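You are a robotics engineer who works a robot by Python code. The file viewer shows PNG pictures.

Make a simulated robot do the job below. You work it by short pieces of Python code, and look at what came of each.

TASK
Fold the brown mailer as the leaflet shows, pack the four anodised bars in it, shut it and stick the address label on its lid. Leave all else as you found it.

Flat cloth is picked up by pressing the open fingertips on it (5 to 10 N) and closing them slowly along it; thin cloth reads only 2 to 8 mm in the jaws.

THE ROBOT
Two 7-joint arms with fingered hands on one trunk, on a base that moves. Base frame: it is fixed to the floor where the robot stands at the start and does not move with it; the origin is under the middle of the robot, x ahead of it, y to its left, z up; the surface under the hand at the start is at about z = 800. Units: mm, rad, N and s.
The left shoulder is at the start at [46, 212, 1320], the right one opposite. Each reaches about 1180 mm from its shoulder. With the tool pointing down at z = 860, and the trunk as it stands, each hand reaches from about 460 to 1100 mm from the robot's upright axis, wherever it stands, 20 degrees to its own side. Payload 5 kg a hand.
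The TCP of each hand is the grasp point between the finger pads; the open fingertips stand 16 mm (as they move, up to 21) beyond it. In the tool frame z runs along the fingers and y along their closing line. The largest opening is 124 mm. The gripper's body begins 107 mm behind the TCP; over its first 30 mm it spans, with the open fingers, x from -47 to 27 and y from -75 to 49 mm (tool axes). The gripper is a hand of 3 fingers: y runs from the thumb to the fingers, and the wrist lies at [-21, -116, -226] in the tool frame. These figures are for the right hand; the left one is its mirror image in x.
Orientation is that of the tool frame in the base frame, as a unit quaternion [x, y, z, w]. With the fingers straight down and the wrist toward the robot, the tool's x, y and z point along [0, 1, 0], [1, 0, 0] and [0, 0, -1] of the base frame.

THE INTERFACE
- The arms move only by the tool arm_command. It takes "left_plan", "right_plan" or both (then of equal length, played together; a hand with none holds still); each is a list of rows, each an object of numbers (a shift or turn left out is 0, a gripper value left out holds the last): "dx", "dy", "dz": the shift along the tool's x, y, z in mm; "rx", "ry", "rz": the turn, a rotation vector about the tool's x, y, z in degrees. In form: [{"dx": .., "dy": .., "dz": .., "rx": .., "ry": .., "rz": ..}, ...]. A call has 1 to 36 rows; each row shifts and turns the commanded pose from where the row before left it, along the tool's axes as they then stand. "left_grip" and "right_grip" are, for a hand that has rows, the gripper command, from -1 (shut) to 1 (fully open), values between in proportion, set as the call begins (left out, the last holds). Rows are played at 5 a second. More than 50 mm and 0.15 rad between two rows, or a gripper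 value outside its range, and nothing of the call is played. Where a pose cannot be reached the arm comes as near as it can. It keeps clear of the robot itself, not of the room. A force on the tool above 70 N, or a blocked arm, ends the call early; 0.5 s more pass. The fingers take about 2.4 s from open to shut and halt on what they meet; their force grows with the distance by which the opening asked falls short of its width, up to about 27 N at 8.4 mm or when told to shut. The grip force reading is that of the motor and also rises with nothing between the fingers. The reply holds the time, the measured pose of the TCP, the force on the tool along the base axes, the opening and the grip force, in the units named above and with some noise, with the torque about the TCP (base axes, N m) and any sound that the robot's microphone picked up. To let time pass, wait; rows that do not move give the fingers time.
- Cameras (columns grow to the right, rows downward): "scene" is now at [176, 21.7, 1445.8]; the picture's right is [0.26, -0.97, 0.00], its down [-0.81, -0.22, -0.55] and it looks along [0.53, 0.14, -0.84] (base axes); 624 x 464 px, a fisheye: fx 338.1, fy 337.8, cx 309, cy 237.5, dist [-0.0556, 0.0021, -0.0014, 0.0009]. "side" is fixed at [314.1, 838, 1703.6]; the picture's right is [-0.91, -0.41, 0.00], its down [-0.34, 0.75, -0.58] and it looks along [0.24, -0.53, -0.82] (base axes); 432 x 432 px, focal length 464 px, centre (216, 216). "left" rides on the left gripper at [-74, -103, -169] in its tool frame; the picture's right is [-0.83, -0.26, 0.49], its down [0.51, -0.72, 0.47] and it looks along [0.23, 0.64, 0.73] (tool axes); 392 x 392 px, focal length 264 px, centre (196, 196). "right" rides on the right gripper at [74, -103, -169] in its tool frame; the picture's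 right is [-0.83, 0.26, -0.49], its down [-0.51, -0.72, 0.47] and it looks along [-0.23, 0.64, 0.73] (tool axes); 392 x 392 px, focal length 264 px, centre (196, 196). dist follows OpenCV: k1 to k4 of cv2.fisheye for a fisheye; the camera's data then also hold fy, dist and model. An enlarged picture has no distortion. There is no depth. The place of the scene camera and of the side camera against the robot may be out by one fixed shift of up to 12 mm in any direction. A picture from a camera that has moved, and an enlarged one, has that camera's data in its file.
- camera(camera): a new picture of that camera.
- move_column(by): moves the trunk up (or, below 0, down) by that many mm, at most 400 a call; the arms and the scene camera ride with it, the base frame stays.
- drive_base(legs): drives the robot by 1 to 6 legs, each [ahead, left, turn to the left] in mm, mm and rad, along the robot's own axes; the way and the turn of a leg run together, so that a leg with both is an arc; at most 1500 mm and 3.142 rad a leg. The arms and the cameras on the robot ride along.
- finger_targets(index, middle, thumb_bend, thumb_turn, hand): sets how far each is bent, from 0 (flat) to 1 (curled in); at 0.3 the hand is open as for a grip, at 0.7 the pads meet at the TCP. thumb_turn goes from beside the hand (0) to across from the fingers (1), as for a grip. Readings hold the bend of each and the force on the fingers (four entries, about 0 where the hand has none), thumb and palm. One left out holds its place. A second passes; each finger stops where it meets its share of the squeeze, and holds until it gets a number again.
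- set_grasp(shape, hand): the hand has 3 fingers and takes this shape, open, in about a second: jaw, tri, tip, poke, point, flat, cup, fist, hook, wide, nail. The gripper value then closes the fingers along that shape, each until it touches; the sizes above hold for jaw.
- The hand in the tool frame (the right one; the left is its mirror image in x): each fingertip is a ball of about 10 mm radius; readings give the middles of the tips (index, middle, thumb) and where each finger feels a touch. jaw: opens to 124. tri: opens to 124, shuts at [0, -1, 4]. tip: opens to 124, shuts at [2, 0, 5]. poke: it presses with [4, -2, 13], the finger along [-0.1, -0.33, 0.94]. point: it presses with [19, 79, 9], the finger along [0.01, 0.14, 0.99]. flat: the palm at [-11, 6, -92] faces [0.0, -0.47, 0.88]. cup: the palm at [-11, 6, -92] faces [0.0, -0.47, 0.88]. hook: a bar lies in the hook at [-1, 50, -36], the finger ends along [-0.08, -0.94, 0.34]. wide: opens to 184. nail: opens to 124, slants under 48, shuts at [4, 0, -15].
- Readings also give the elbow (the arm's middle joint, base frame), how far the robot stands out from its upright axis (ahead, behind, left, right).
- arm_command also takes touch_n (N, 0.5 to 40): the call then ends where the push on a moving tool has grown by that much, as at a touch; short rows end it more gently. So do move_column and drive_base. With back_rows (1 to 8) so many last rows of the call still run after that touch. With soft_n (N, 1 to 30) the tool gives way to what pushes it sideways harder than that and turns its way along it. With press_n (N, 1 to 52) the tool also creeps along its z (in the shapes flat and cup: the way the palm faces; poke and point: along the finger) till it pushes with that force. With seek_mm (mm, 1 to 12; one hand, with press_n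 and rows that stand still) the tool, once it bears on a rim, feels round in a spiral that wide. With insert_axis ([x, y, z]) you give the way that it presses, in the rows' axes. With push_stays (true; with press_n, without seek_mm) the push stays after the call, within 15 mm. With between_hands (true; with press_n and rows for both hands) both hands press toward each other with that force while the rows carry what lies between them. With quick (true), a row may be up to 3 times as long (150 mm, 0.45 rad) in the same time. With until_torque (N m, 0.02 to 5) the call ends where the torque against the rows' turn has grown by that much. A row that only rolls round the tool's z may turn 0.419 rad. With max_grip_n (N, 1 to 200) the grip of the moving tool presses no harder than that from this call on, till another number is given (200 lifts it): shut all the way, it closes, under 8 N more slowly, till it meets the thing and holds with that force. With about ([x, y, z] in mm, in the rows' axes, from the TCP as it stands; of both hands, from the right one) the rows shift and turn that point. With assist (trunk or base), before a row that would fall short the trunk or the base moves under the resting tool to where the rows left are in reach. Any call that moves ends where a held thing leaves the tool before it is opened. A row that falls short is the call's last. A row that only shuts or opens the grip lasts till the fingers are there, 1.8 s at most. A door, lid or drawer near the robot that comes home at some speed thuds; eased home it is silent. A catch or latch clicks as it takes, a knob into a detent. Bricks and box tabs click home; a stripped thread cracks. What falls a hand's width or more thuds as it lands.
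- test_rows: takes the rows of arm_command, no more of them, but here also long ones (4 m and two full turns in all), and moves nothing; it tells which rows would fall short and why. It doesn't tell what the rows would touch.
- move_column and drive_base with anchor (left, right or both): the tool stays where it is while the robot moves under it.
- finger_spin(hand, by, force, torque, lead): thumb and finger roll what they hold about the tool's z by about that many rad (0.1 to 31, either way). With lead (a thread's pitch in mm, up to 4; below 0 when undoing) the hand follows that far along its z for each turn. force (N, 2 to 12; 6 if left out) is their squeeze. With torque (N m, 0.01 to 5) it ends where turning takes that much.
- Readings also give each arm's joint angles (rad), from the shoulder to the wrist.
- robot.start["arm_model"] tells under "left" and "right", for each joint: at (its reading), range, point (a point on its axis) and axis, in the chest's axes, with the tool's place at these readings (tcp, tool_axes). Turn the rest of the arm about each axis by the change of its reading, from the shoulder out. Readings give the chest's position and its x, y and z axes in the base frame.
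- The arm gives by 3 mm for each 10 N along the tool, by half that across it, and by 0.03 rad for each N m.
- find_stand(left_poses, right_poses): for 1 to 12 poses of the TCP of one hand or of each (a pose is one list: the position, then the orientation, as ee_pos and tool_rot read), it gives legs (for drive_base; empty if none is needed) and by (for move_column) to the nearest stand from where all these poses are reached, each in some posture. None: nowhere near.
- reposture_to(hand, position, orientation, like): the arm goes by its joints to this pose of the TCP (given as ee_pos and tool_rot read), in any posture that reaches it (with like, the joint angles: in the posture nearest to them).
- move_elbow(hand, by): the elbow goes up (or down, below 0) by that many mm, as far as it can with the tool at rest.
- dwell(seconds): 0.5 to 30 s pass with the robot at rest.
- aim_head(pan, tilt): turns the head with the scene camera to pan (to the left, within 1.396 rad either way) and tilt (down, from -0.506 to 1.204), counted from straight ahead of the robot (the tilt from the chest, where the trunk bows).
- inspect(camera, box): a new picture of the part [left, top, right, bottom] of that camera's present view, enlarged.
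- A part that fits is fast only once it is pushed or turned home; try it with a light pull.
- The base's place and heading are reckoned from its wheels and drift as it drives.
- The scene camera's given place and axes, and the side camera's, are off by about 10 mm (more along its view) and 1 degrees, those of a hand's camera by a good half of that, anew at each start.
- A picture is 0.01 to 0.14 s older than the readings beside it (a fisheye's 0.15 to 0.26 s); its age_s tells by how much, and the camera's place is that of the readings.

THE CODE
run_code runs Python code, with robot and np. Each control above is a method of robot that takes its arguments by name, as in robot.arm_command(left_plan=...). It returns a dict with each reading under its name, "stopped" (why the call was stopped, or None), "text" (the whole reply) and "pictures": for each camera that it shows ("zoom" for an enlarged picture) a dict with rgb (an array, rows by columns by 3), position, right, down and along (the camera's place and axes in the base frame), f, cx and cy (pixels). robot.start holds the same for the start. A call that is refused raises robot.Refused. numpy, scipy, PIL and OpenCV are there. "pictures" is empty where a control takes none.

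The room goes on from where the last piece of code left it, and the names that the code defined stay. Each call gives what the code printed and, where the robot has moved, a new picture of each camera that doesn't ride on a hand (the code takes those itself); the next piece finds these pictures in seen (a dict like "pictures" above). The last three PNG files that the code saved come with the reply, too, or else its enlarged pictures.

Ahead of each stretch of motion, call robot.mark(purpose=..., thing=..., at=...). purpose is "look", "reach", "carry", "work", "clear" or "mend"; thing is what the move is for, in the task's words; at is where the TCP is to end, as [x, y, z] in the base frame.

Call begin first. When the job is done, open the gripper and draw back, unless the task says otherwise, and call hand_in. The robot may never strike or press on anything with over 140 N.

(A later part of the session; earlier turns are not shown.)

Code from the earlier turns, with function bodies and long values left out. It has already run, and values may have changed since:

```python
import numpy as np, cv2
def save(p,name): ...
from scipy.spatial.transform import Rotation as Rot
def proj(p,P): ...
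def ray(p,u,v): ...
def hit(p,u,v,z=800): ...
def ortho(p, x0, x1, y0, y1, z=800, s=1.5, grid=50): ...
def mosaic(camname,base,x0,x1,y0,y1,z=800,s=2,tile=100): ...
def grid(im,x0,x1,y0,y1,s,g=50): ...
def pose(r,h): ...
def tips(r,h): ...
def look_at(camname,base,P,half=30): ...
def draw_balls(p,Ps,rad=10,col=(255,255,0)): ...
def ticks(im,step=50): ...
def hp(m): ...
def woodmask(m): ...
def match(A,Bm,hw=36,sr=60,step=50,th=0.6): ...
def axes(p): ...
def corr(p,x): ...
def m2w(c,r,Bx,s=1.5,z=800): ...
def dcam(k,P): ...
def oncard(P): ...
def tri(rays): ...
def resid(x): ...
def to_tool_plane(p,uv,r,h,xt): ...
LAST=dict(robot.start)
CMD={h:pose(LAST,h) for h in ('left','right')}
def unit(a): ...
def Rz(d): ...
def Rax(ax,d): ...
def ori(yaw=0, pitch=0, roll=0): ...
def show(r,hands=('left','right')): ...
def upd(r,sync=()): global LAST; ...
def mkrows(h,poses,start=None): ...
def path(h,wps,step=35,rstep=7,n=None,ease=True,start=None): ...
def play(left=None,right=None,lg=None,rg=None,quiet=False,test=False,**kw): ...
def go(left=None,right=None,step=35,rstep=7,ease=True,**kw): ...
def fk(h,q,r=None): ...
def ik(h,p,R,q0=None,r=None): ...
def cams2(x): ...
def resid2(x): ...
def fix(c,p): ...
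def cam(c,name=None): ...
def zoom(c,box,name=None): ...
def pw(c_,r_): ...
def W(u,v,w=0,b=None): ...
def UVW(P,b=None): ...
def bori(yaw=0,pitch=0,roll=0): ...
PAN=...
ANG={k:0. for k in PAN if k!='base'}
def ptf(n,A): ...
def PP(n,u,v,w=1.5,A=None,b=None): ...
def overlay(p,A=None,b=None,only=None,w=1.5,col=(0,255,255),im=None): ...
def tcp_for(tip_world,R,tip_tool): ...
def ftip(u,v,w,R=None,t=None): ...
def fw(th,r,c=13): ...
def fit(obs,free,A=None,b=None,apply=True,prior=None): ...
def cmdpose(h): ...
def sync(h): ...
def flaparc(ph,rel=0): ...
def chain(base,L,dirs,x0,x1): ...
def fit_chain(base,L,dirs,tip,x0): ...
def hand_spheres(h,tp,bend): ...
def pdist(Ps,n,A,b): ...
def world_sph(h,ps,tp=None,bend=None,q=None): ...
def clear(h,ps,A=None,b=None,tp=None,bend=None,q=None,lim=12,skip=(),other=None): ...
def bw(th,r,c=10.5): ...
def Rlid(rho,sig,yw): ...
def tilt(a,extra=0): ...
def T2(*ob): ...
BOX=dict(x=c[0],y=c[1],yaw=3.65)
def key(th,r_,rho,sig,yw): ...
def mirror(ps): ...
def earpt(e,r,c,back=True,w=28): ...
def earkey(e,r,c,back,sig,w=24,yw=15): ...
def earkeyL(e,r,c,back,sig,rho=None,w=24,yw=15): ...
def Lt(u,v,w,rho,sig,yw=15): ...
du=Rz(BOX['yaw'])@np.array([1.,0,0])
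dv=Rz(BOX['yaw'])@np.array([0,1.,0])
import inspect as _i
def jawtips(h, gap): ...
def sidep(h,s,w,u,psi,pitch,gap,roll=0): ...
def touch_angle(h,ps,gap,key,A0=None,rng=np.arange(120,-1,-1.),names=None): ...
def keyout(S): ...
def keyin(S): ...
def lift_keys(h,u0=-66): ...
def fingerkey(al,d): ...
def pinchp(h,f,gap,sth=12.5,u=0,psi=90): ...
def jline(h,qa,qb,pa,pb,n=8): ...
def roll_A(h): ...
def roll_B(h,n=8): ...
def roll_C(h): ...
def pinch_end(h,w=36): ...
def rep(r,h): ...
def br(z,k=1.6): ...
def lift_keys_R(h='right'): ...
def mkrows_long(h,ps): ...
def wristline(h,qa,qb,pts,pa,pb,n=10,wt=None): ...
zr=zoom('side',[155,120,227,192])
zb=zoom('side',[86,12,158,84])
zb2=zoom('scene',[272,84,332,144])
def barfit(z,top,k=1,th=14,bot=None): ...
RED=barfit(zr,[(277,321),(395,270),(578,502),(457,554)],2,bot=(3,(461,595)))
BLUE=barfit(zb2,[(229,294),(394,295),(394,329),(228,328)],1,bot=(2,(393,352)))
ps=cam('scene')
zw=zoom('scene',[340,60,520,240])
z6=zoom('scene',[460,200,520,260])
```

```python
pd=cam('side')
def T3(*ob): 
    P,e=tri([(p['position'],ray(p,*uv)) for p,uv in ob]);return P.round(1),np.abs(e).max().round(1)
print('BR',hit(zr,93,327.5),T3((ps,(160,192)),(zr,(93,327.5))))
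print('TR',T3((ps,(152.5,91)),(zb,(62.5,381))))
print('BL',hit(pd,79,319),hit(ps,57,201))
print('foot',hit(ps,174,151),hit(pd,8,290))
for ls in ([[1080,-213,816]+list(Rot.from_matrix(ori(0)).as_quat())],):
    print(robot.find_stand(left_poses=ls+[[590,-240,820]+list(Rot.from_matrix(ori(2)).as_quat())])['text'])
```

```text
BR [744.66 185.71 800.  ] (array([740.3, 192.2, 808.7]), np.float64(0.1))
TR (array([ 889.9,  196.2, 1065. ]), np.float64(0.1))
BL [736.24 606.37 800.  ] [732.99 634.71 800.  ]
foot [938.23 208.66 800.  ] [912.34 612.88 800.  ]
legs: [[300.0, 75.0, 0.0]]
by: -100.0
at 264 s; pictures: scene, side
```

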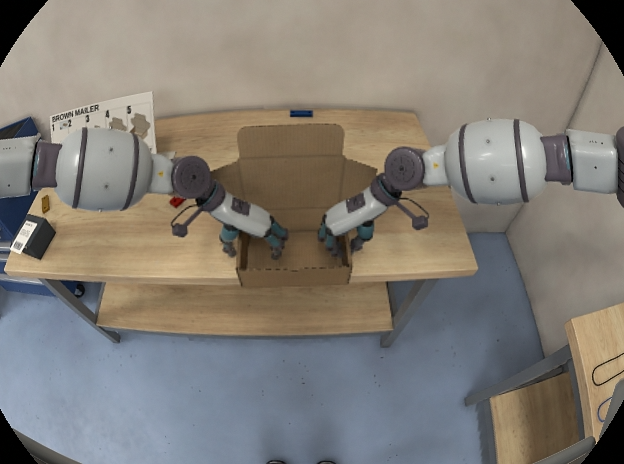

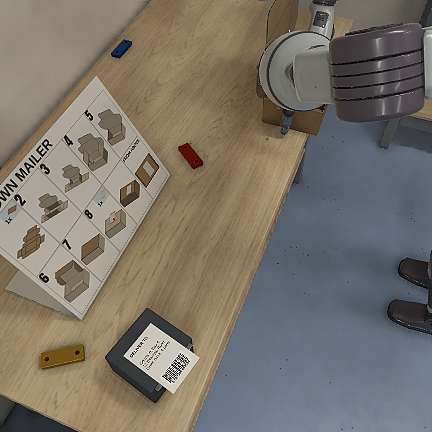

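```python
def quadd(P,o,a,b):
    o=np.array(o,float);a=np.array(a,float)-o;b=np.array(b,float)-o
    s=np.clip((P-o)@a/(a@a),0,1);t=np.clip((P-o)@b/(b@b),0,1)
    return np.linalg.norm(P-o-s[:,None]*a-t[:,None]*b,axis=1)
def envclear(h,ps,gap=124,q=None,lim=20,r=None,tp=None,bd=None):
    if tp is None: tp,bd=jawtips(h,gap)
    sp=world_sph(h,ps,tp,bd,None)
    if q is not None:
        pts=fk(h,q,r)[2];e=unit(pts[3]-pts[5])
        sp+=[('forearm',pts[5]+e*s,r_) for s,r_ in ((70,55),(130,72),(180,80),(230,72),(300,50),(370,50),(440,65))]
    P=np.array([s[1] for s in sp]);rr=np.array([s[2] for s in sp])
    ds={'leaflet':quadd(P,(740,190,802),(890,196,1067),(725,615,802)),'foot':quadd(P,(740,190,802),(935,197,802),(725,615,802)),'wall':1185-(P[:,1]+212)*.036-P[:,0]}
    for n in PAN: ds[n]=pdist(P,n,ANG,BOX)
    res=[]
    for n,d in ds.items():
        d=d-rr;i=d.argmin()
        if d[i]<lim: res.append('%s-%s %.0f'%(n,sp[i][0],d[i]))
    return res
def trace(h,rows,gap=124,q=None,r=None,every=1,lim=20):
    q=np.array((r or LAST)[h+'_joint angles']) if q is None else q
    for i,ps in enumerate(rows):
        q,e,pts=ik(h,*ps,q0=q,r=r)
        c=envclear(h,ps,gap,q,lim,r)
        if i%every==0 or c or e>2 or i==len(rows)-1: print(i,ps[0].round(),q.round(1),'err',round(e),'wr',round(np.linalg.norm(pts[5]-pts[1])),'elb',pts[3].round(),c)
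    return q
ANG.update(outR=89.5,spR=80,inR=101,earFR=90,earBR=90,front=90)
BOX['y']-=3.5
sync('left');print(UVW(CMD['left'][0]))
def barpose(c,psi,z=816.5):
    R=ori(psi);return (np.array([c[0],c[1],z]),R)
gR=barpose(RED['c'],52)
preRed=(gR[0]+[0,0,55],gR[1])
wL=[(W(8,92,70),bori(-90,-2)),(W(8,110,125),bori(-82,0)),(np.array([600,5,935.]),ori(-25)),(np.array([700,95,900.]),ori(40)),preRed]
rowsL=path('left',wL,step=35,rstep=8);print(len(rowsL))
q=trace('left',rowsL,60,every=2,lim=10)
print(robot.test_rows(left_plan=mkrows_long('left',rowsL))['text'])
print(hit(ps,280,461,40))
```

```text
[ 7.67 95.9  10.  ]
22
0 [ 533. -114.  825.] [ 1.9  0.7 -2.2  1.8 -1.1  0.5  2.2] err 0 wr 642 elb [ 340.  284. 1315.] ['base-middletip 6', 'earBL-thumbtip 6', 'outL-thumbtip 4', 'spL-thumb1 9', 'inL-thumbtip 9']
1 [ 533. -116.  854.] [ 2.   0.7 -2.2  1.8 -1.1  0.5  2.2] err 0 wr 631 elb [ 334.  290. 1330.] ['earBL-thumbtip 5', 'outL-thumbtip 2', 'inL-thumbtip 8']
2 [ 533. -113.  890.] [ 2.1  0.8 -2.2  1.8 -1.1  0.5  2.3] err 0 wr 614 elb [ 323.  302. 1352.] ['outL-thumbtip 5', 'spL-thumbtip 6']
4 [534. -88. 927.] [ 2.2  0.8 -2.3  1.9 -1.1  0.4  2.5] err 0 wr 583 elb [ 296.  324. 1395.] []
6 [548. -59. 932.] [ 2.3  0.8 -2.5  2.  -1.4  0.2  3. ] err 4 wr 572 elb [ 291.  315. 1440.] ['lid-middle1 2', 'flapL-middle1 5']
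7 [560. -43. 933.] [ 2.3  0.8 -2.5  1.9 -1.3  0.2  3. ] err 21 wr 587 elb [ 283.  324. 1436.] ['lid-middle1 -0', 'flapL-middle1 -12']
8 [572. -27. 934.] [ 2.3  0.8 -2.5  1.9 -1.2  0.2  3. ] err 38 wr 602 elb [ 277.  331. 1431.] ['flapL-index1 -4']
9 [585. -12. 935.] [ 2.3  0.9 -2.5  1.8 -1.1  0.2  3. ] err 56 wr 619 elb [ 274.  336. 1426.] ['flapL-index0 -6']
10 [597.   1. 935.] [ 2.3  0.9 -2.5  1.8 -1.1  0.2  3. ] err 74 wr 635 elb [ 272.  339. 1421.] []
11 [608.  14. 935.] [ 2.3  0.9 -2.5  1.7 -1.   0.2  3. ] err 93 wr 651 elb [ 272.  341. 1415.] []
12 [618.  25. 933.] [ 2.3  0.9 -2.5  1.7 -0.9  0.2  3. ] err 112 wr 666 elb [ 273.  342. 1407.] []
13 [630.  36. 931.] [ 2.2  0.9 -2.5  1.6 -0.8  0.2  3. ] err 131 wr 679 elb [ 274.  343. 1399.] []
14 [641.  46. 928.] [ 2.2  0.9 -2.5  1.6 -0.7  0.1  3. ] err 149 wr 691 elb [ 277.  343. 1389.] []
15 [653.  56. 924.] [ 2.2  0.9 -2.5  1.6 -0.6  0.   3. ] err 166 wr 699 elb [ 279.  343. 1377.] []
16 [665.  66. 919.] [ 2.3  0.7 -2.5  1.8  0.8 -0.8  1.9] err 0 wr 613 elb [ 317.  288. 1437.] []
18 [690.  87. 906.] [ 2.2  0.7 -2.5  1.7  0.9 -0.9  2. ] err 0 wr 649 elb [ 339.  267. 1423.] []
20 [716. 108. 881.] [ 2.2  0.6 -2.5  1.6  1.1 -1.   2.1] err 0 wr 695 elb [ 361.  243. 1398.] []
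21 [723. 114. 872.] [ 2.1  0.6 -2.5  1.5  1.1 -1.   2.1] err 0 wr 708 elb [ 367.  236. 1388.] []
left hand would fall short: row 14, 15, 16, 17, 18, 19, 20, 21, 22 (row 14: joint 5, 7 at its end (1 is at the shoulder); short by 10.0 mm and 0.105 rad; another posture of the arm reaches the last pose; with assist the robot looks for a place from which the rows are in reach)
left fingertips at the last pose, as now bent (base frame): [[761.0, 148.0, 867.0], [739.0, 161.0, 867.0], [691.0, 73.0, 868.0]]
[  33.74 -139.1    40.  ]
at 264 s; pictures: scene, side
```

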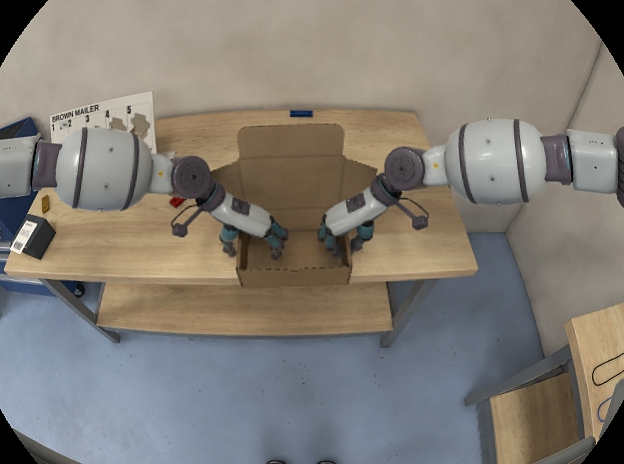

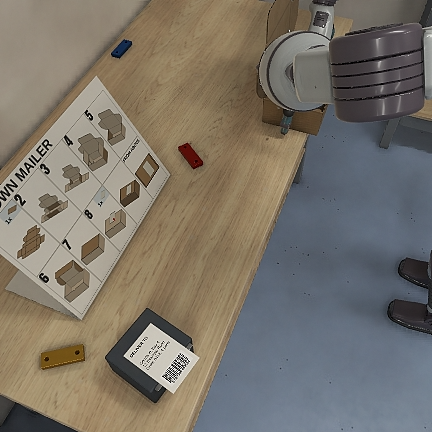

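```python
def shifted(dx=0,dy=0,dz=0,r=None):
    r=dict(r or LAST);r['chest position']=list(np.array(r['chest position'])+[dx,dy,dz]);return r
def sols(h,ps,r=None,seeds=None):
    out=[]
    for s in seeds or ([.7,.5,-1,2.1,0,-1.5,1],[.7,.3,-.5,1.7,0,-1.3,1],[.9,.8,-1.2,1.7,1,-1.3,1.],[1.3,.8,-1.5,1.8,1,-1.,1.5],[.7,.5,-1,2.1,-2,1.3,2.5],[.7,.5,-1,2,2.5,1.3,-2]):
        q,e,pts=ik(h,*ps,q0=s,r=r)
        out.append(q);print('  ',q.round(2),round(e),'elb',pts[3].round(),'wr',round(np.linalg.norm(pts[5]-pts[1])))
    return out
print('red');S=sols('left',preRed)
print('box');S2=sols('left',(np.array([590,-240,820.]),ori(2)))
rB=shifted(260,100)
print('box from B');sols('left',(np.array([590,-240,930.]),ori(2)),rB)
print('blue from B');sols('left',(np.array([1082,-213,816.]),ori(0)),rB);
```

```text
red
   [ 0.97  0.54 -0.57  1.55  0.13 -1.69  1.27] 0 elb [ 241.  216. 1001.] wr 708
   [ 0.89  0.39 -0.34  1.55 -0.06 -1.69  1.08] 0 elb [232. 156. 958.] wr 708
   [ 1.25  0.75 -1.07  1.55  0.47 -1.59  1.58] 0 elb [ 271.  288. 1107.] wr 708
   [ 1.54  0.81 -1.52  1.55  0.68 -1.46  1.77] 0 elb [ 299.  307. 1196.] wr 708
   [ 0.69 -0.11  0.62  1.68 -2.84  1.12  2.98] 230 elb [159. -46. 881.] wr 668
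   [ 0.84  0.19 -0.1   1.55  2.84  1.65 -2.28] 0 elb [227.  72. 927.] wr 708
box
   [ 0.88  0.36 -0.9   1.84  0.13 -1.52  0.96] 0 elb [223. 127. 940.] wr 615
   [ 0.75  0.24 -0.73  1.84  0.02 -1.53  0.79] 0 elb [182.  78. 901.] wr 615
   [ 1.14  0.49 -1.24  1.84  0.31 -1.45  1.25] 0 elb [ 291.  180. 1026.] wr 615
   [ 1.46  0.52 -1.64  1.84  0.47 -1.34  1.54] 0 elb [ 354.  195. 1134.] wr 615
   [ 0.46 -0.12 -0.04  1.85 -2.84  1.29  2.98] 141 elb [ 65. -71. 853.] wr 612
   [ 0.52 -0.16 -0.32  1.84  2.84  1.46 -2.85] 0 elb [  88. -101.  863.] wr 615
box from B
   [ 1.44  0.28 -1.66  2.33  0.48 -1.99  1.89] 0 elb [ 643.  184. 1106.] wr 429
   [ 0.45 -0.02 -0.93  2.33 -0.48 -1.99  0.68] 0 elb [303.  46. 847.] wr 429
   [ 1.44  0.28 -1.66  2.33  0.48 -1.99  1.89] 0 elb [ 643.  184. 1106.] wr 429
   [ 1.49  0.27 -1.7   2.33  0.52 -1.96  1.94] 0 elb [ 653.  181. 1127.] wr 429
   [-0.07 -0.27 -0.16  2.47 -2.84  1.4   2.98] 198 elb [ 79. -46. 880.] wr 371
   [ 0.45 -0.02 -0.93  2.33  2.66  1.99 -2.46] 0 elb [303.  46. 847.] wr 429
blue from B
   [ 1.22  0.03 -0.88  1.01  0.23 -1.16  0.77] 0 elb [ 611.   73. 1036.] wr 840
   [ 1.14 -0.05 -0.67  1.01  0.07 -1.18  0.64] 0 elb [ 590.   41. 1012.] wr 840
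   [ 1.41  0.13 -1.3   1.01  0.52 -1.07  1.  ] 0 elb [ 651.  114. 1102.] wr 840
   [ 1.58  0.15 -1.64  1.01  0.75 -0.97  1.18] 0 elb [ 677.  120. 1165.] wr 840
   [ 1.09 -0.15 -0.14  0.89 -2.84  1.    2.98] 131 elb [ 576.   11. 1001.] wr 861
   [ 1.03 -0.29 -0.18  1.01  2.84  1.14 -2.81] 0 elb [547. -56. 994.] wr 840
at 264 s; pictures: none, as the robot has not moved
```

```python
upL=(W(0,108,128),bori(-88,0))
rowsL=path('left',[(W(8,96,60),bori(-90,-2)),upL],n=6)
D=np.array([104,-90,0.]);p0,R0_=CMD['right']
rowsR=[CMD['right']]*4+path('right',[(p0+D,R0_)],n=9)
t=robot.test_rows(right_plan=mkrows_long('right',rowsR+[(p0+D+[0,0,100],R0_)]))['text'];print(t);assert 'every row is in reach' in t
robot.mark(purpose='carry',thing='mailer (off the table edge)',at=(p0+D).round().tolist())
r=play(left=rowsL,right=rowsR);assert r['stopped'] is None
rep(r,'right')
p1=CMD['right']
robot.mark(purpose='clear',thing='right side wall of the mailer',at=p1[0].round().tolist())
r=play(left=[upL]*3,right=[p1]*3,rg=48/62-1,lg=52/62-1);rep(r,'right')
BOX['x']+=D[0];BOX['y']+=D[1]
z5=zoom('scene',[270,130,410,270]);save(overlay(z5,only=['outR','spR','inR','front','outL','lid','back']),'a.png');save(br(z5,1.3),'b.png')
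```

```text
every row is in reach
right fingertips at the last pose, as now bent (base frame): [[627.0, -403.0, 932.0], [650.0, -400.0, 933.0], [634.0, -426.0, 936.0]]
t=266.6 stopped: None
  left [ 524.8 -101.1  928.8] F [-0.4, 0.2, -0.3] gap 80.8 ff [0.1, 0.1, 0.0, 0.0, 0.0, 0.0] tips [[519.6, -152.7, 923.3], [543.3, -149.9, 923.5], [520.6, -50.6, 925.0]]
  right [ 636.  -415.2  836.2] F [-0.2, 0.0, 2.6] gap 12.3 ff [12.6, 7.9, 0.1, 0.0, 20.1, 0.1] tips [[627.9, -402.1, 831.2], [650.2, -399.4, 831.5], [636.3, -426.0, 835.5]]
[0.69, 0.68, 0.66, 1.0] [[7.5, 13.7, 4.4], [-14.9, 15.3, 4.0], [0.2, -10.8, 1.2]] [[7.3, 6.3, 4.3], [-15.4, 7.3, 3.7], [1.6, -2.7, 0.4]] [array([  90.3, -198. ,   31.2]), array([ 112.7, -196.3,   31.5]), array([  97.6, -222.3,   35.5])] 26.4
[]
t=269.2 stopped: None
  left [ 524.7 -100.9  928.9] F [-1.4, 0.6, 0.6] gap 52.0 ff [0.0, 0.0, 0.1, 0.0, 0.0, 0.0] tips [[519.4, -137.2, 924.7], [543.2, -135.6, 923.8], [521.1, -64.0, 926.2]]
  right [ 634.6 -414.6  836.9] F [0.2, 0.1, -0.1] gap 46.9 ff [0.1, 0.0, 0.0, 0.1, 0.1, 0.0] tips [[623.3, -381.7, 831.0], [648.3, -379.8, 831.2], [636.6, -449.3, 834.9]]
  >> heard: click, click
[0.55, 0.54, 0.57, 1.0] [[9.9, 33.6, 4.1], [-15.2, 34.4, 4.0], [-0.5, -34.6, 3.8]] None [array([  86.5, -177.4,   31. ]), array([ 111.6, -176.6,   31.2]), array([  96.9, -245.5,   34.9])] 0.1
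['heard: click, click']
at 269 s; pictures: scene, side, a.png, b.png
```

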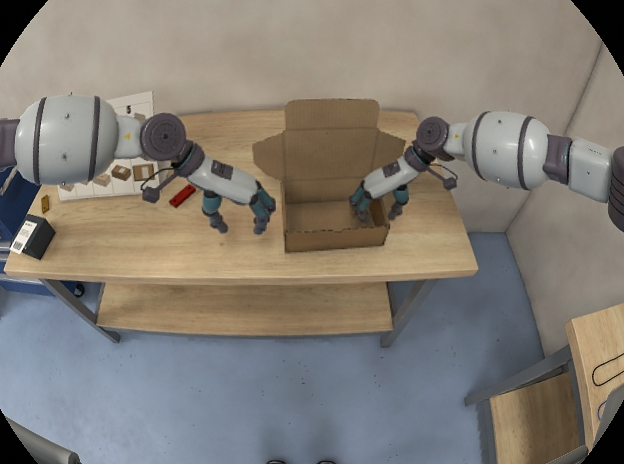

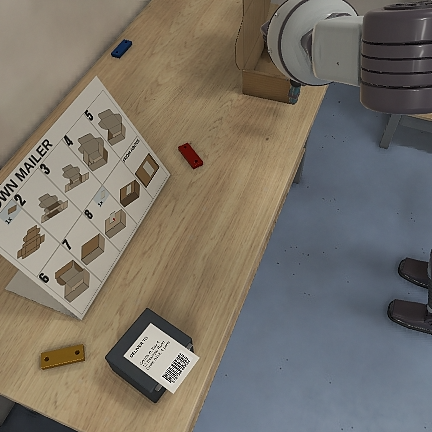

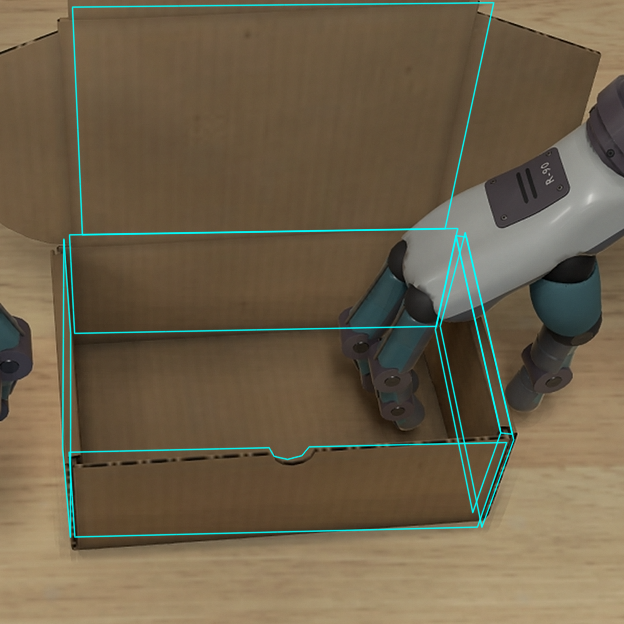

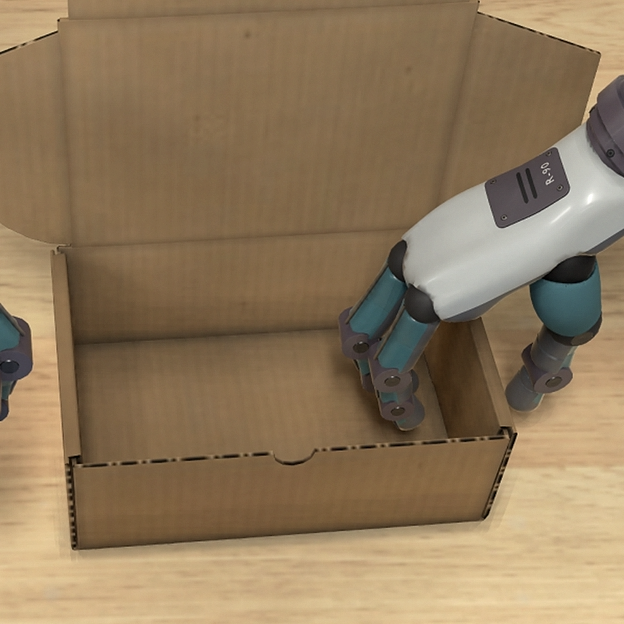

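```python
fit([(z5,'base',(-78.5,117.5,0),(75,549)),(z5,'base',(-78.5,-117.5,0),(485,519)),(z5,'front',(-156.5,115,0),(76,466)),(z5,'front',(-156.5,-115,0),(507,437)),(z5,'back',(157,115,3),(64,246)),(z5,'lid',(298,107.4,3),(64,20)),(z5,'lid',(298,-107.4,3),(478,13))],['x','y','yaw','front','back','lid'])
def setaxes():
    global du,dv
    du=Rz(BOX['yaw'])@np.array([1.,0,0]);dv=Rz(BOX['yaw'])@np.array([0,1.,0])
setaxes()
def jtrace(h,qa,qb,gap=124,n=12,r=None,lim=30):
    for t in np.linspace(0,1,n+1):
        q=np.array(qa)*(1-t)+np.array(qb)*t;p,R,pts=fk(h,q,r)
        print(round(t,2),p.round(),'elb',pts[3].round(),envclear(h,(p,R),gap,q,lim,r))
upR=(CMD['right'][0]+np.array([-25,-8,105]),CMD['right'][1])
rowsR=path('right',[(CMD['right'][0]+[-3,0,60],upR[1]),upR],n=5)
qa=trace('right',rowsR,47,lim=10)
restR=(np.array([-84+420,-225-500,950.]),ori(0,10))
SR=sols('right',restR)
jtrace('right',qa,SR[0],47)
print('left');jtrace('left',LAST['left_joint angles'],S[0],52)
```

```text
{'x': 633.7, 'y': -297.6, 'yaw': 5.2, 'front': 88.7, 'back': 88.3, 'lid': -4.3} res mm [1.1 1.2 1.  2.2 1.  2.4 2.4]
0 [ 635. -415.  851.] [ 1.9  0.7 -2.   1.4 -0.9  0.8  1.8] err 0 wr 739 elb [ 336. -739. 1288.] []
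1 [ 633. -415.  877.] [ 1.9  0.8 -2.   1.5 -0.9  0.8  1.8] err 0 wr 729 elb [ 332. -745. 1303.] []
2 [ 630. -416.  906.] [ 1.9  0.8 -2.   1.5 -0.9  0.9  1.9] err 0 wr 718 elb [ 326. -753. 1319.] []
3 [ 618. -420.  930.] [ 2.   0.8 -2.   1.6 -0.9  0.9  1.9] err 0 wr 702 elb [ 315. -765. 1333.] []
4 [ 610. -423.  941.] [ 2.   0.8 -2.   1.6 -0.9  0.9  1.9] err 0 wr 692 elb [ 308. -772. 1340.] []
   [-0.17  0.5   0.75  2.37  0.89 -1.29 -0.07] 0 elb [-206. -689.  948.] wr 413
   [-0.16  0.49  0.75  2.37  0.89 -1.3  -0.08] 0 elb [-203. -684.  943.] wr 413
   [ 1.35  1.95 -1.65  2.37  0.3  -0.44  1.27] 0 elb [-159. -894. 1392.] wr 413
   [ 1.39  1.95 -1.68  2.37  0.34 -0.45  1.23] 0 elb [-164. -894. 1385.] wr 413
   [ 0.01  0.33  0.79  2.37 -2.3   1.48  2.9 ] 0 elb [-149. -617.  889.] wr 413
   [ 0.59  2.01 -1.1   2.37  2.84  0.44 -1.1 ] 0 elb [ -65. -882. 1493.] wr 413
0.0 [ 610. -423.  941.] elb [ 308. -772. 1340.] []
0.08 [ 608. -287.  970.] elb [ 318. -760. 1285.] []
0.17 [ 609. -191. 1026.] elb [ 317. -750. 1227.] []
0.25 [ 620. -143. 1093.] elb [ 306. -740. 1169.] []
0.33 [ 643. -143. 1150.] elb [ 283. -731. 1113.] []
0.42 [ 670. -185. 1184.] elb [ 250. -724. 1060.] []
0.5 [ 691. -256. 1187.] elb [ 205. -718. 1012.] []
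0.58 [ 696. -345. 1162.] elb [ 151. -712.  973.] []
0.67 [ 675. -438. 1115.] elb [  89. -708.  942.] []
0.75 [ 625. -528. 1059.] elb [  20. -703.  923.] []
0.83 [ 548. -608. 1007.] elb [ -54. -699.  917.] []
0.92 [ 450. -674.  969.] elb [-131. -694.  925.] []
1.0 [ 336. -725.  950.] elb [-206. -689.  948.] []
left
0.0 [ 524. -100.  929.] elb [ 300.  328. 1364.] []
0.08 [ 571. -175.  963.] elb [ 313.  317. 1338.] []
0.17 [ 620. -231. 1008.] elb [ 323.  307. 1310.] []
0.25 [ 671. -265. 1057.] elb [ 331.  296. 1281.] ['tuck-middletip 25']
0.33 [ 723. -273. 1102.] elb [ 335.  286. 1250.] ['tuck-thumbtip 5']
0.42 [ 773. -256. 1136.] elb [ 335.  276. 1218.] ['tuck-thumb2 -3']
0.5 [ 817. -217. 1152.] elb [ 333.  266. 1186.] []
0.58 [ 850. -161. 1146.] elb [ 326.  257. 1154.] []
0.67 [ 867.  -96. 1117.] elb [ 317.  248. 1122.] []
0.75 [ 864.  -30. 1068.] elb [ 304.  240. 1090.] []
0.83 [ 838.   30. 1005.] elb [ 287.  231. 1059.] []
0.92 [791.  79. 936.] elb [ 267.  224. 1029.] []
1.0 [724. 114. 870.] elb [ 243.  216. 1001.] []
at 269 s; pictures: none, as the robot has not moved
```

```python
qa=np.array(LAST['left_joint angles']);qb=S[3]
JL,Q=wristline('left',qa,qb,[np.array([570,-20,950.]),np.array([640,60,950.]),np.array([705,105,915.])],CMD['left'],preRed,12)
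for ps_,qq in zip(JL,Q): print(ps_[0].round(),ps_[1][:,2].round(2),qq.round(1),envclear('left',ps_,52,qq))
rowsL=path('left',JL,step=35,rstep=7.8);print(len(rowsL))
print(robot.test_rows(left_plan=mkrows_long('left',rowsL))['text'])
qaR,e,_=ik('right',*upR)
restR=(np.array([-84+450,-225-440,960.]),ori(10,10))
qbR,e,pts=ik('right',*restR,q0=[1.,1.1,-1.1,2.3,.3,-1.,1.1]);print(qbR.round(2),pts[3].round(),np.linalg.norm(pts[5]-pts[1]))
JR,Q=wristline('right',qaR,qbR,[np.array([530,-490,960.]),np.array([440,-580,965.])],upR,restR,10)
for ps_,qq in zip(JR,Q): print(ps_[0].round(),ps_[1][:,2].round(2),qq.round(1),envclear('right',ps_,47,qq))
rowsR=path('right',[(CMD['right'][0]+[-3,0,60],upR[1]),upR]+JR,step=35,rstep=7.8);print(len(rowsR))
print(robot.test_rows(right_plan=mkrows_long('right',rowsR))['text'])
```

```text
[537. -74. 939.] [ 0.03 -0.18 -0.98] [ 2.1  1.  -2.2  1.9 -0.9  0.4  2.2] []
[552. -47. 947.] [ 0.1  -0.32 -0.94] [ 2.   1.1 -2.2  2.  -0.8  0.2  2.2] []
[570. -20. 950.] [ 0.19 -0.39 -0.9 ] [ 1.9  1.2 -2.1  2.  -0.6  0.1  2.1] []
[591.   8. 950.] [ 0.27 -0.41 -0.87] [ 1.9  1.2 -2.1  2.  -0.5 -0.1  2.1] []
[616.  37. 950.] [ 0.35 -0.38 -0.85] [ 1.8  1.2 -2.   2.  -0.3 -0.3  2.1] []
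[640.  60. 950.] [ 0.41 -0.33 -0.85] [ 1.8  1.2 -2.   2.  -0.2 -0.5  2. ] []
[665.  79. 944.] [ 0.43 -0.26 -0.87] [ 1.7  1.2 -1.9  2.  -0.  -0.6  2. ] []
[689.  95. 930.] [ 0.41 -0.18 -0.89] [ 1.7  1.1 -1.8  1.9  0.1 -0.8  1.9] []
[705. 105. 915.] [ 0.36 -0.11 -0.93] [ 1.6  1.1 -1.8  1.9  0.3 -1.   1.9] []
[714. 109. 902.] [ 0.28 -0.05 -0.96] [ 1.6  1.  -1.7  1.8  0.4 -1.1  1.9] []
[720. 113. 887.] [ 0.16 -0.01 -0.99] [ 1.6  0.9 -1.6  1.7  0.5 -1.3  1.8] []
[723. 114. 872.] [ 0.  0. -1.] [ 1.5  0.8 -1.5  1.6  0.7 -1.5  1.8] []
22
every row is in reach
left fingertips at the last pose, as now bent (base frame): [[752.0, 137.0, 866.0], [732.0, 152.0, 866.0], [700.0, 85.0, 868.0]]
[ 1.04  1.87 -1.32  2.39  0.32 -0.41  1.24] [ -98. -904. 1405.] 405.89141303396224
[ 587. -441.  949.] [ 0.03  0.15 -0.99] [ 1.9  1.  -2.   1.7 -0.8  0.7  1.9] []
[ 563. -461.  955.] [ 0.09  0.3  -0.95] [ 1.8  1.2 -1.9  1.8 -0.7  0.6  1.8] []
[ 538. -482.  959.] [ 0.16  0.39 -0.91] [ 1.7  1.3 -1.8  1.9 -0.5  0.5  1.7] []
[ 512. -506.  962.] [ 0.22  0.42 -0.88] [ 1.6  1.4 -1.8  2.  -0.4  0.4  1.7] []
[ 485. -534.  963.] [ 0.27  0.41 -0.87] [ 1.5  1.5 -1.7  2.1 -0.3  0.2  1.6] []
[ 457. -562.  965.] [ 0.3   0.37 -0.88] [ 1.4  1.6 -1.6  2.2 -0.2  0.1  1.5] []
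[ 432. -589.  965.] [ 0.31  0.3  -0.9 ] [ 1.3  1.7 -1.6  2.2 -0.  -0.   1.5] []
[ 409. -615.  964.] [ 0.29  0.22 -0.93] [ 1.2  1.8 -1.5  2.3  0.1 -0.2  1.4] []
[ 387. -640.  963.] [ 0.24  0.12 -0.96] [ 1.1  1.8 -1.4  2.4  0.2 -0.3  1.3] []
[ 366. -665.  960.] [ 0.17  0.03 -0.98] [ 1.   1.9 -1.3  2.4  0.3 -0.4  1.2] []
18
every row is in reach
right fingertips at the last pose, as now bent (base frame): [[398.0, -650.0, 961.0], [402.0, -673.0, 961.0], [333.0, -670.0, 950.0]]
at 269 s; pictures: scene, side
```

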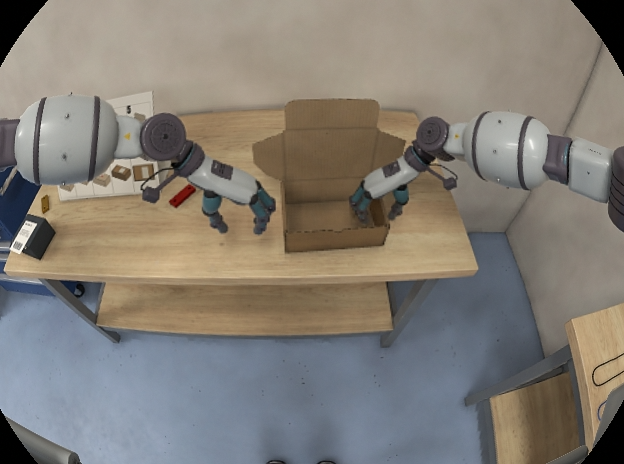

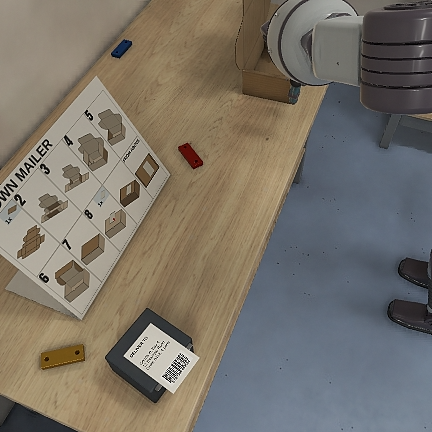

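```python
restR=(np.array([-84+255,-225-400,790.]),ori(15,50))
wR=[(CMD['right'][0]+[-3,0,60],upR[1]),upR,(np.array([490,-500,945.]),ori(62,22)),(np.array([320,-590,880.]),ori(32,42)),restR]
rowsR=path('right',wR,step=36,rstep=7.8);print(len(rowsR))
q=trace('right',rowsR,47,every=3,lim=10)
print([clear('right',p_,tp=jawtips('right',47)[0],bend=[.55,.55],lim=25) for p_ in rowsR[5:]])
n=max(len(rowsR),len(rowsL))
rowsR=path('right',wR,n=n);rowsL=path('left',JL,n=n)
print(robot.test_rows(right_plan=mkrows('right',rowsR),left_plan=mkrows('left',rowsL))['text'])
```

```text
21
0 [ 635. -415.  852.] [ 1.9  0.8 -2.   1.4 -0.9  0.8  1.8] err 0 wr 738 elb [ 336. -740. 1289.] []
3 [ 609. -424.  941.] [ 2.   0.8 -2.   1.6 -0.9  0.9  1.9] err 0 wr 690 elb [ 305. -775. 1340.] []
6 [ 545. -464.  945.] [ 2.   1.2 -2.   1.9 -0.8  0.6  2. ] err 0 wr 609 elb [ 188. -861. 1315.] []
9 [ 469. -512.  943.] [ 1.8  1.5 -1.9  2.1 -0.5  0.3  1.7] err 0 wr 534 elb [  47. -909. 1294.] []
12 [ 383. -563.  911.] [ 2.1  1.7 -2.5  2.2  0.6  0.3  0.4] err 0 wr 489 elb [ -85. -912. 1281.] []
15 [ 295. -598.  868.] [ 1.8  1.8 -2.5  2.2  1.2  0.7 -0.3] err 0 wr 489 elb [-115. -909. 1299.] []
18 [ 208. -620.  816.] [ 1.3  1.6 -2.5  2.1  1.3  1.3 -0.5] err 0 wr 522 elb [ -28. -915. 1279.] []
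20 [ 171. -625.  790.] [ 1.2  1.4 -2.5  2.   1.4  1.6 -0.6] err 0 wr 546 elb [  13. -907. 1236.] []
[[], [], [], [], [], [], [], [], [], [], [], [], [], [], [], []]
every row is in reach
left fingertips at the last pose, as now bent (base frame): [[752.0, 137.0, 866.0], [732.0, 152.0, 866.0], [700.0, 85.0, 868.0]]
right fingertips at the last pose, as now bent (base frame): [[193.0, -609.0, 813.0], [199.0, -633.0, 813.0], [152.0, -630.0, 761.0]]
at 269 s; pictures: scene, side
```

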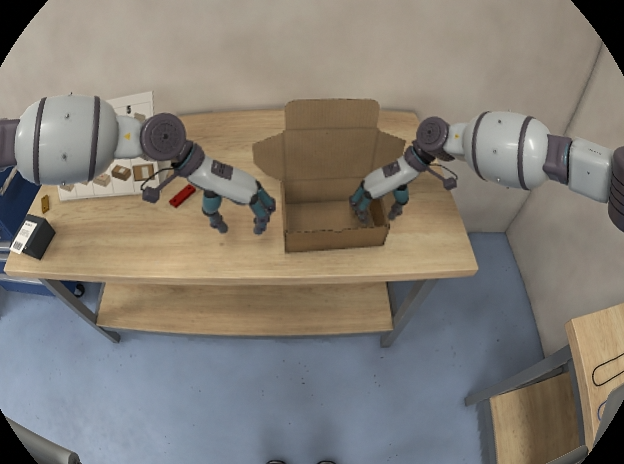

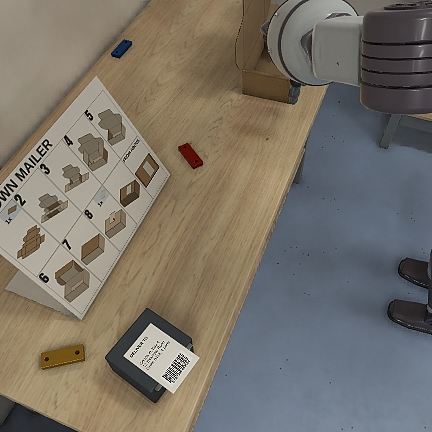

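```python
robot.mark(purpose='reach',thing='red bar',at=gR[0].round().tolist())
r=play(left=rowsL,right=rowsR)
print(r['left_joint angles'],r['left_elbow'],r['right_joint angles'],r['right_elbow'])
pl=cam('left')
def barpoly(b,th=12.5):
    R=Rz(b['yaw']);c=np.array([b['c'][0],b['c'][1],800+th]);return np.array([c+R@np.array([a,d,0]) for a,d in ((40,14.5),(40,-14.5),(-40,-14.5),(-40,14.5))])
def drawpoly(z,P,im=None,col=(0,255,255)):
    im=z['rgb'].copy() if im is None else im
    cv2.polylines(im,[np.round((proj(z,P)-.5)*8).astype(np.int32)],True,col,1,cv2.LINE_AA,3);return im
z=look_at('left',pl,RED['c'],70);save(cv2.resize(drawpoly(z,barpoly(RED)),(700,700)),'a.png');save(pl,'b.png')
```

```text
t=274.5 stopped: None
  left [722.6 114.4 870. ] F [0.7, 0.6, 0.0] gap 52.7 ff [0.1, 0.0, 0.0, 0.0, 0.0, 0.0] tips [[751.0, 137.6, 865.6], [732.4, 152.5, 864.7], [700.3, 84.8, 867.5]]
  right [ 170.7 -625.5  791.7] F [-0.2, 0.3, -0.3] gap 46.9 ff [0.0, 0.0, 0.1, 0.0, 0.0, 0.0] tips [[192.1, -609.5, 814.7], [199.0, -633.7, 815.4], [152.1, -631.0, 762.8]]
[1.916, 0.747, -2.091, 1.553, 0.92, -1.246, 1.986] [339.6, 289.9, 1303.4] [0.85, 1.464, -2.192, 2.035, 1.382, 1.496, -0.565] [-13.3, -912.3, 1240.8]
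at 275 s; pictures: scene, side, a.png, b.png
```

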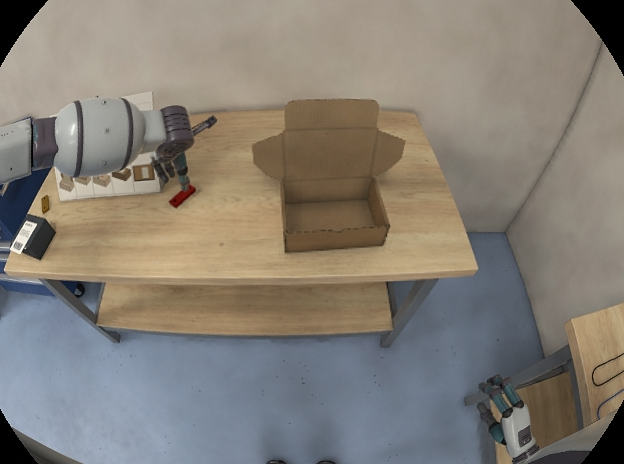

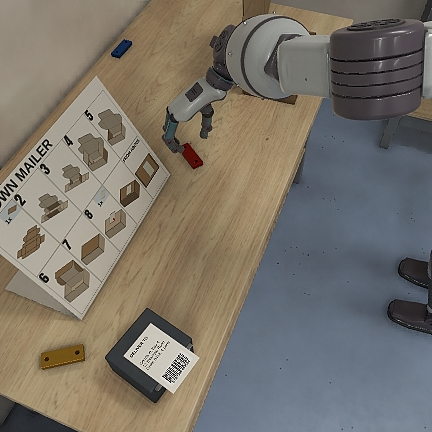

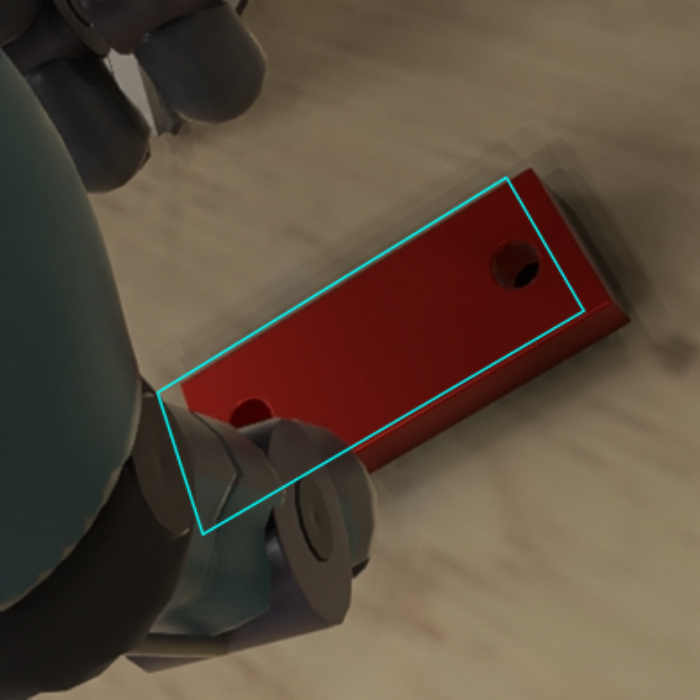

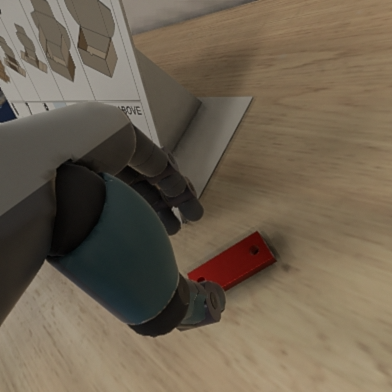

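```python
ax=Rz(RED['yaw'])@np.array([1.,0,0])
gR=barpose(RED['c']+7*ax,55,816)
robot.mark(purpose='reach',thing='red bar',at=gR[0].round().tolist())
r=go(left=[gR],step=18);assert r['stopped'] is None
r=play(left=[gR]*4,lg=-1,max_grip_n=18);rep(r,'left')
save(cam('left'),'b.png')
```

```text
t=275.8 stopped: None
  left [728.3 109.4 816.1] F [0.0, 0.0, 4.5] gap 52.7 ff [3.7, 0.1, 0.0, 0.0, 0.0, 0.0] tips [[755.9, 134.0, 810.5], [736.1, 147.9, 810.9], [707.6, 78.6, 813.5]]
t=277.1 stopped: None
  left [728.2 109.4 816.5] F [0.1, 1.2, 4.2] gap 26.2 ff [2.5, 1.8, 0.1, 0.0, 5.6, 0.0] tips [[748.1, 123.0, 811.5], [726.5, 135.0, 810.7], [714.0, 87.2, 812.6]]
[0.62, 0.63, 0.6, 1.0] [[-8.6, 22.5, 5.1], [16.0, 20.0, 5.8], [-1.0, -26.4, 3.8]] [[-10.3, 15.1, 7.6], [14.8, 12.0, 5.4], [-3.6, -24.2, 9.5]] [array([152.2, 408.4,  11.5]), array([131.7, 422.3,  10.7]), array([114.9, 375.9,  12.6])] 3.0
[]
at 277 s; pictures: scene, side, b.png
```

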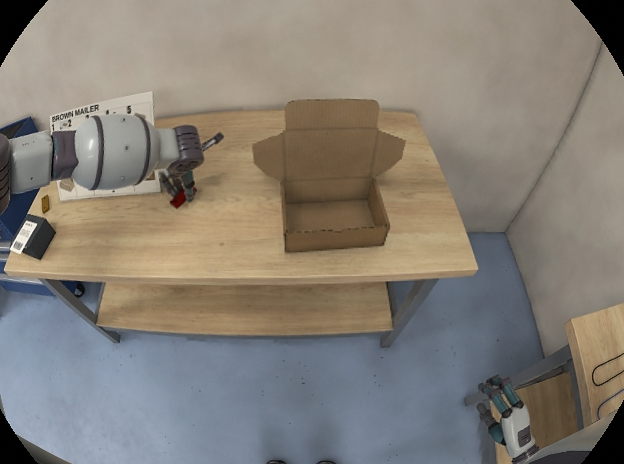

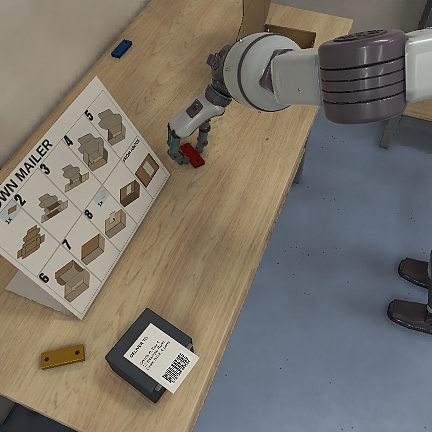

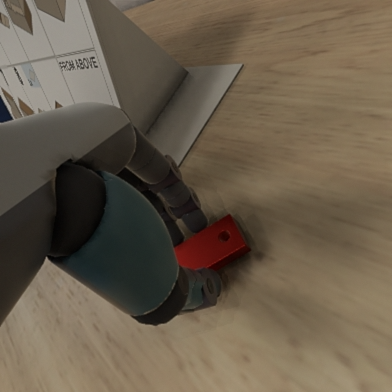

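```python
def placep(v,w,u=-6.5): return (W(u,v,w),bori(0,0))
r=play(left=[gR]*2+[(gR[0]+[0,0,8],gR[1]),(gR[0]+[0,0,25],gR[1])],lg=-1);rep(r,'left');assert r['stopped'] is None
assert 23<r['left_finger_gap']<31 and r['left_gripper_force']>10
wL=[(np.array([690,70,890.]),ori(45)),(W(-22,200,130),bori(15)),(W(-12,40,130),bori(0)),placep(-40,118),placep(-45,75)]
rowsL=path('left',wL,step=38,rstep=7.5);print(len(rowsL))
q=trace('left',rowsL,29,every=4,lim=8)
t=robot.test_rows(left_plan=mkrows_long('left',rowsL+[placep(-45,19)]))['text'];print(t)
save(cam('left'),'b.png')
```

```text
t=278.6 stopped: None
  left [728.8 109.8 839.5] F [0.2, 0.5, -0.4] gap 24.8 ff [10.4, 6.2, 0.1, 0.1, 16.6, 0.1] tips [[746.9, 121.7, 834.9], [726.7, 134.9, 835.6], [714.4, 90.2, 836.2]]
[0.64, 0.64, 0.6, 1.0] [[-8.0, 20.2, 4.6], [16.1, 19.4, 3.9], [0.6, -24.3, 3.3]] [[-8.6, 12.5, 4.6], [15.9, 11.4, 4.4], [-0.2, -17.3, 2.7]] [array([150.9, 407.3,  34.9]), array([132. , 422.3,  35.6]), array([115.6, 378.9,  36.2])] 17.8
[]
17
0 [720. 102. 854.] [ 1.9  0.7 -2.1  1.5  0.9 -1.3  2. ] err 0 wr 710 elb [ 346.  278. 1300.] []
4 [642.   9. 914.] [ 2.   0.8 -2.1  1.9  0.8 -1.3  2. ] err 0 wr 597 elb [ 330.  299. 1339.] []
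8 [ 595. -122.  930.] [ 2.   0.6 -2.1  2.   0.8 -1.3  1.9] err 0 wr 551 elb [ 368.  246. 1347.] []
12 [ 619. -265.  930.] [ 2.   0.4 -2.   1.9  0.8 -1.2  1.8] err 0 wr 610 elb [ 420.  139. 1341.] []
16 [ 631. -343.  875.] [ 1.9  0.2 -2.   1.7  0.8 -1.2  1.9] err 0 wr 670 elb [ 440.   58. 1297.] []
every row is in reach
left fingertips at the last pose, as now bent (base frame): [[652.0, -349.0, 814.0], [649.0, -325.0, 815.0], [607.0, -345.0, 816.0]]
at 279 s; pictures: scene, side, b.png
```

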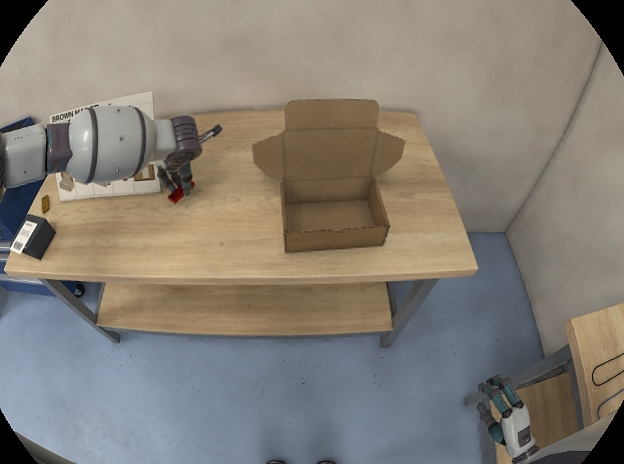

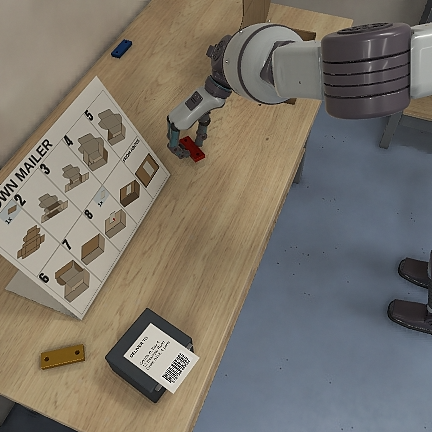

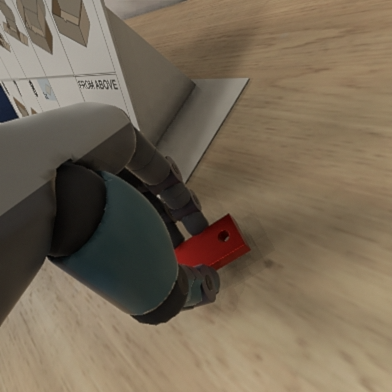

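```python
pl_=placep(-47,19.3)
wL=[(np.array([690,70,890.]),ori(45)),(W(-22,200,130),bori(15)),(W(-12,40,130),bori(0)),placep(-42,118),placep(-47,75),placep(-47,40),pl_]
robot.mark(purpose='carry',thing='red bar into the mailer',at=pl_[0].round().tolist())
rowsL=path('left',wL[:-1],step=38,rstep=7.5)
rowsL+= [placep(-47,28),placep(-47,22),pl_]
r=play(left=rowsL);rep(r,'left')
z5=zoom('scene',[270,140,410,280]);save(br(z5,1.3),'a.png');save(cam('left'),'b.png')
```

```text
t=283.1 stopped: None
  left [ 631.9 -346.5  820.6] F [0.1, -0.7, -0.4] gap 25.2 ff [10.3, 6.4, 0.0, 0.0, 16.5, 0.0] tips [[652.8, -352.6, 816.0], [650.1, -328.5, 815.5], [607.7, -348.1, 817.2]]
[0.64, 0.64, 0.6, 1.0] [[-8.0, 20.2, 4.6], [16.2, 19.8, 5.2], [0.6, -24.3, 3.3]] [[-7.9, 12.8, 5.3], [16.3, 11.8, 3.7], [0.2, -17.1, 3.2]] [array([ 14. , -56.5,  16. ]), array([ 13.6, -32.3,  15.5]), array([-30.5, -47.9,  17.2])] 17.9
[]
at 283 s; pictures: scene, side, a.png, b.png
```

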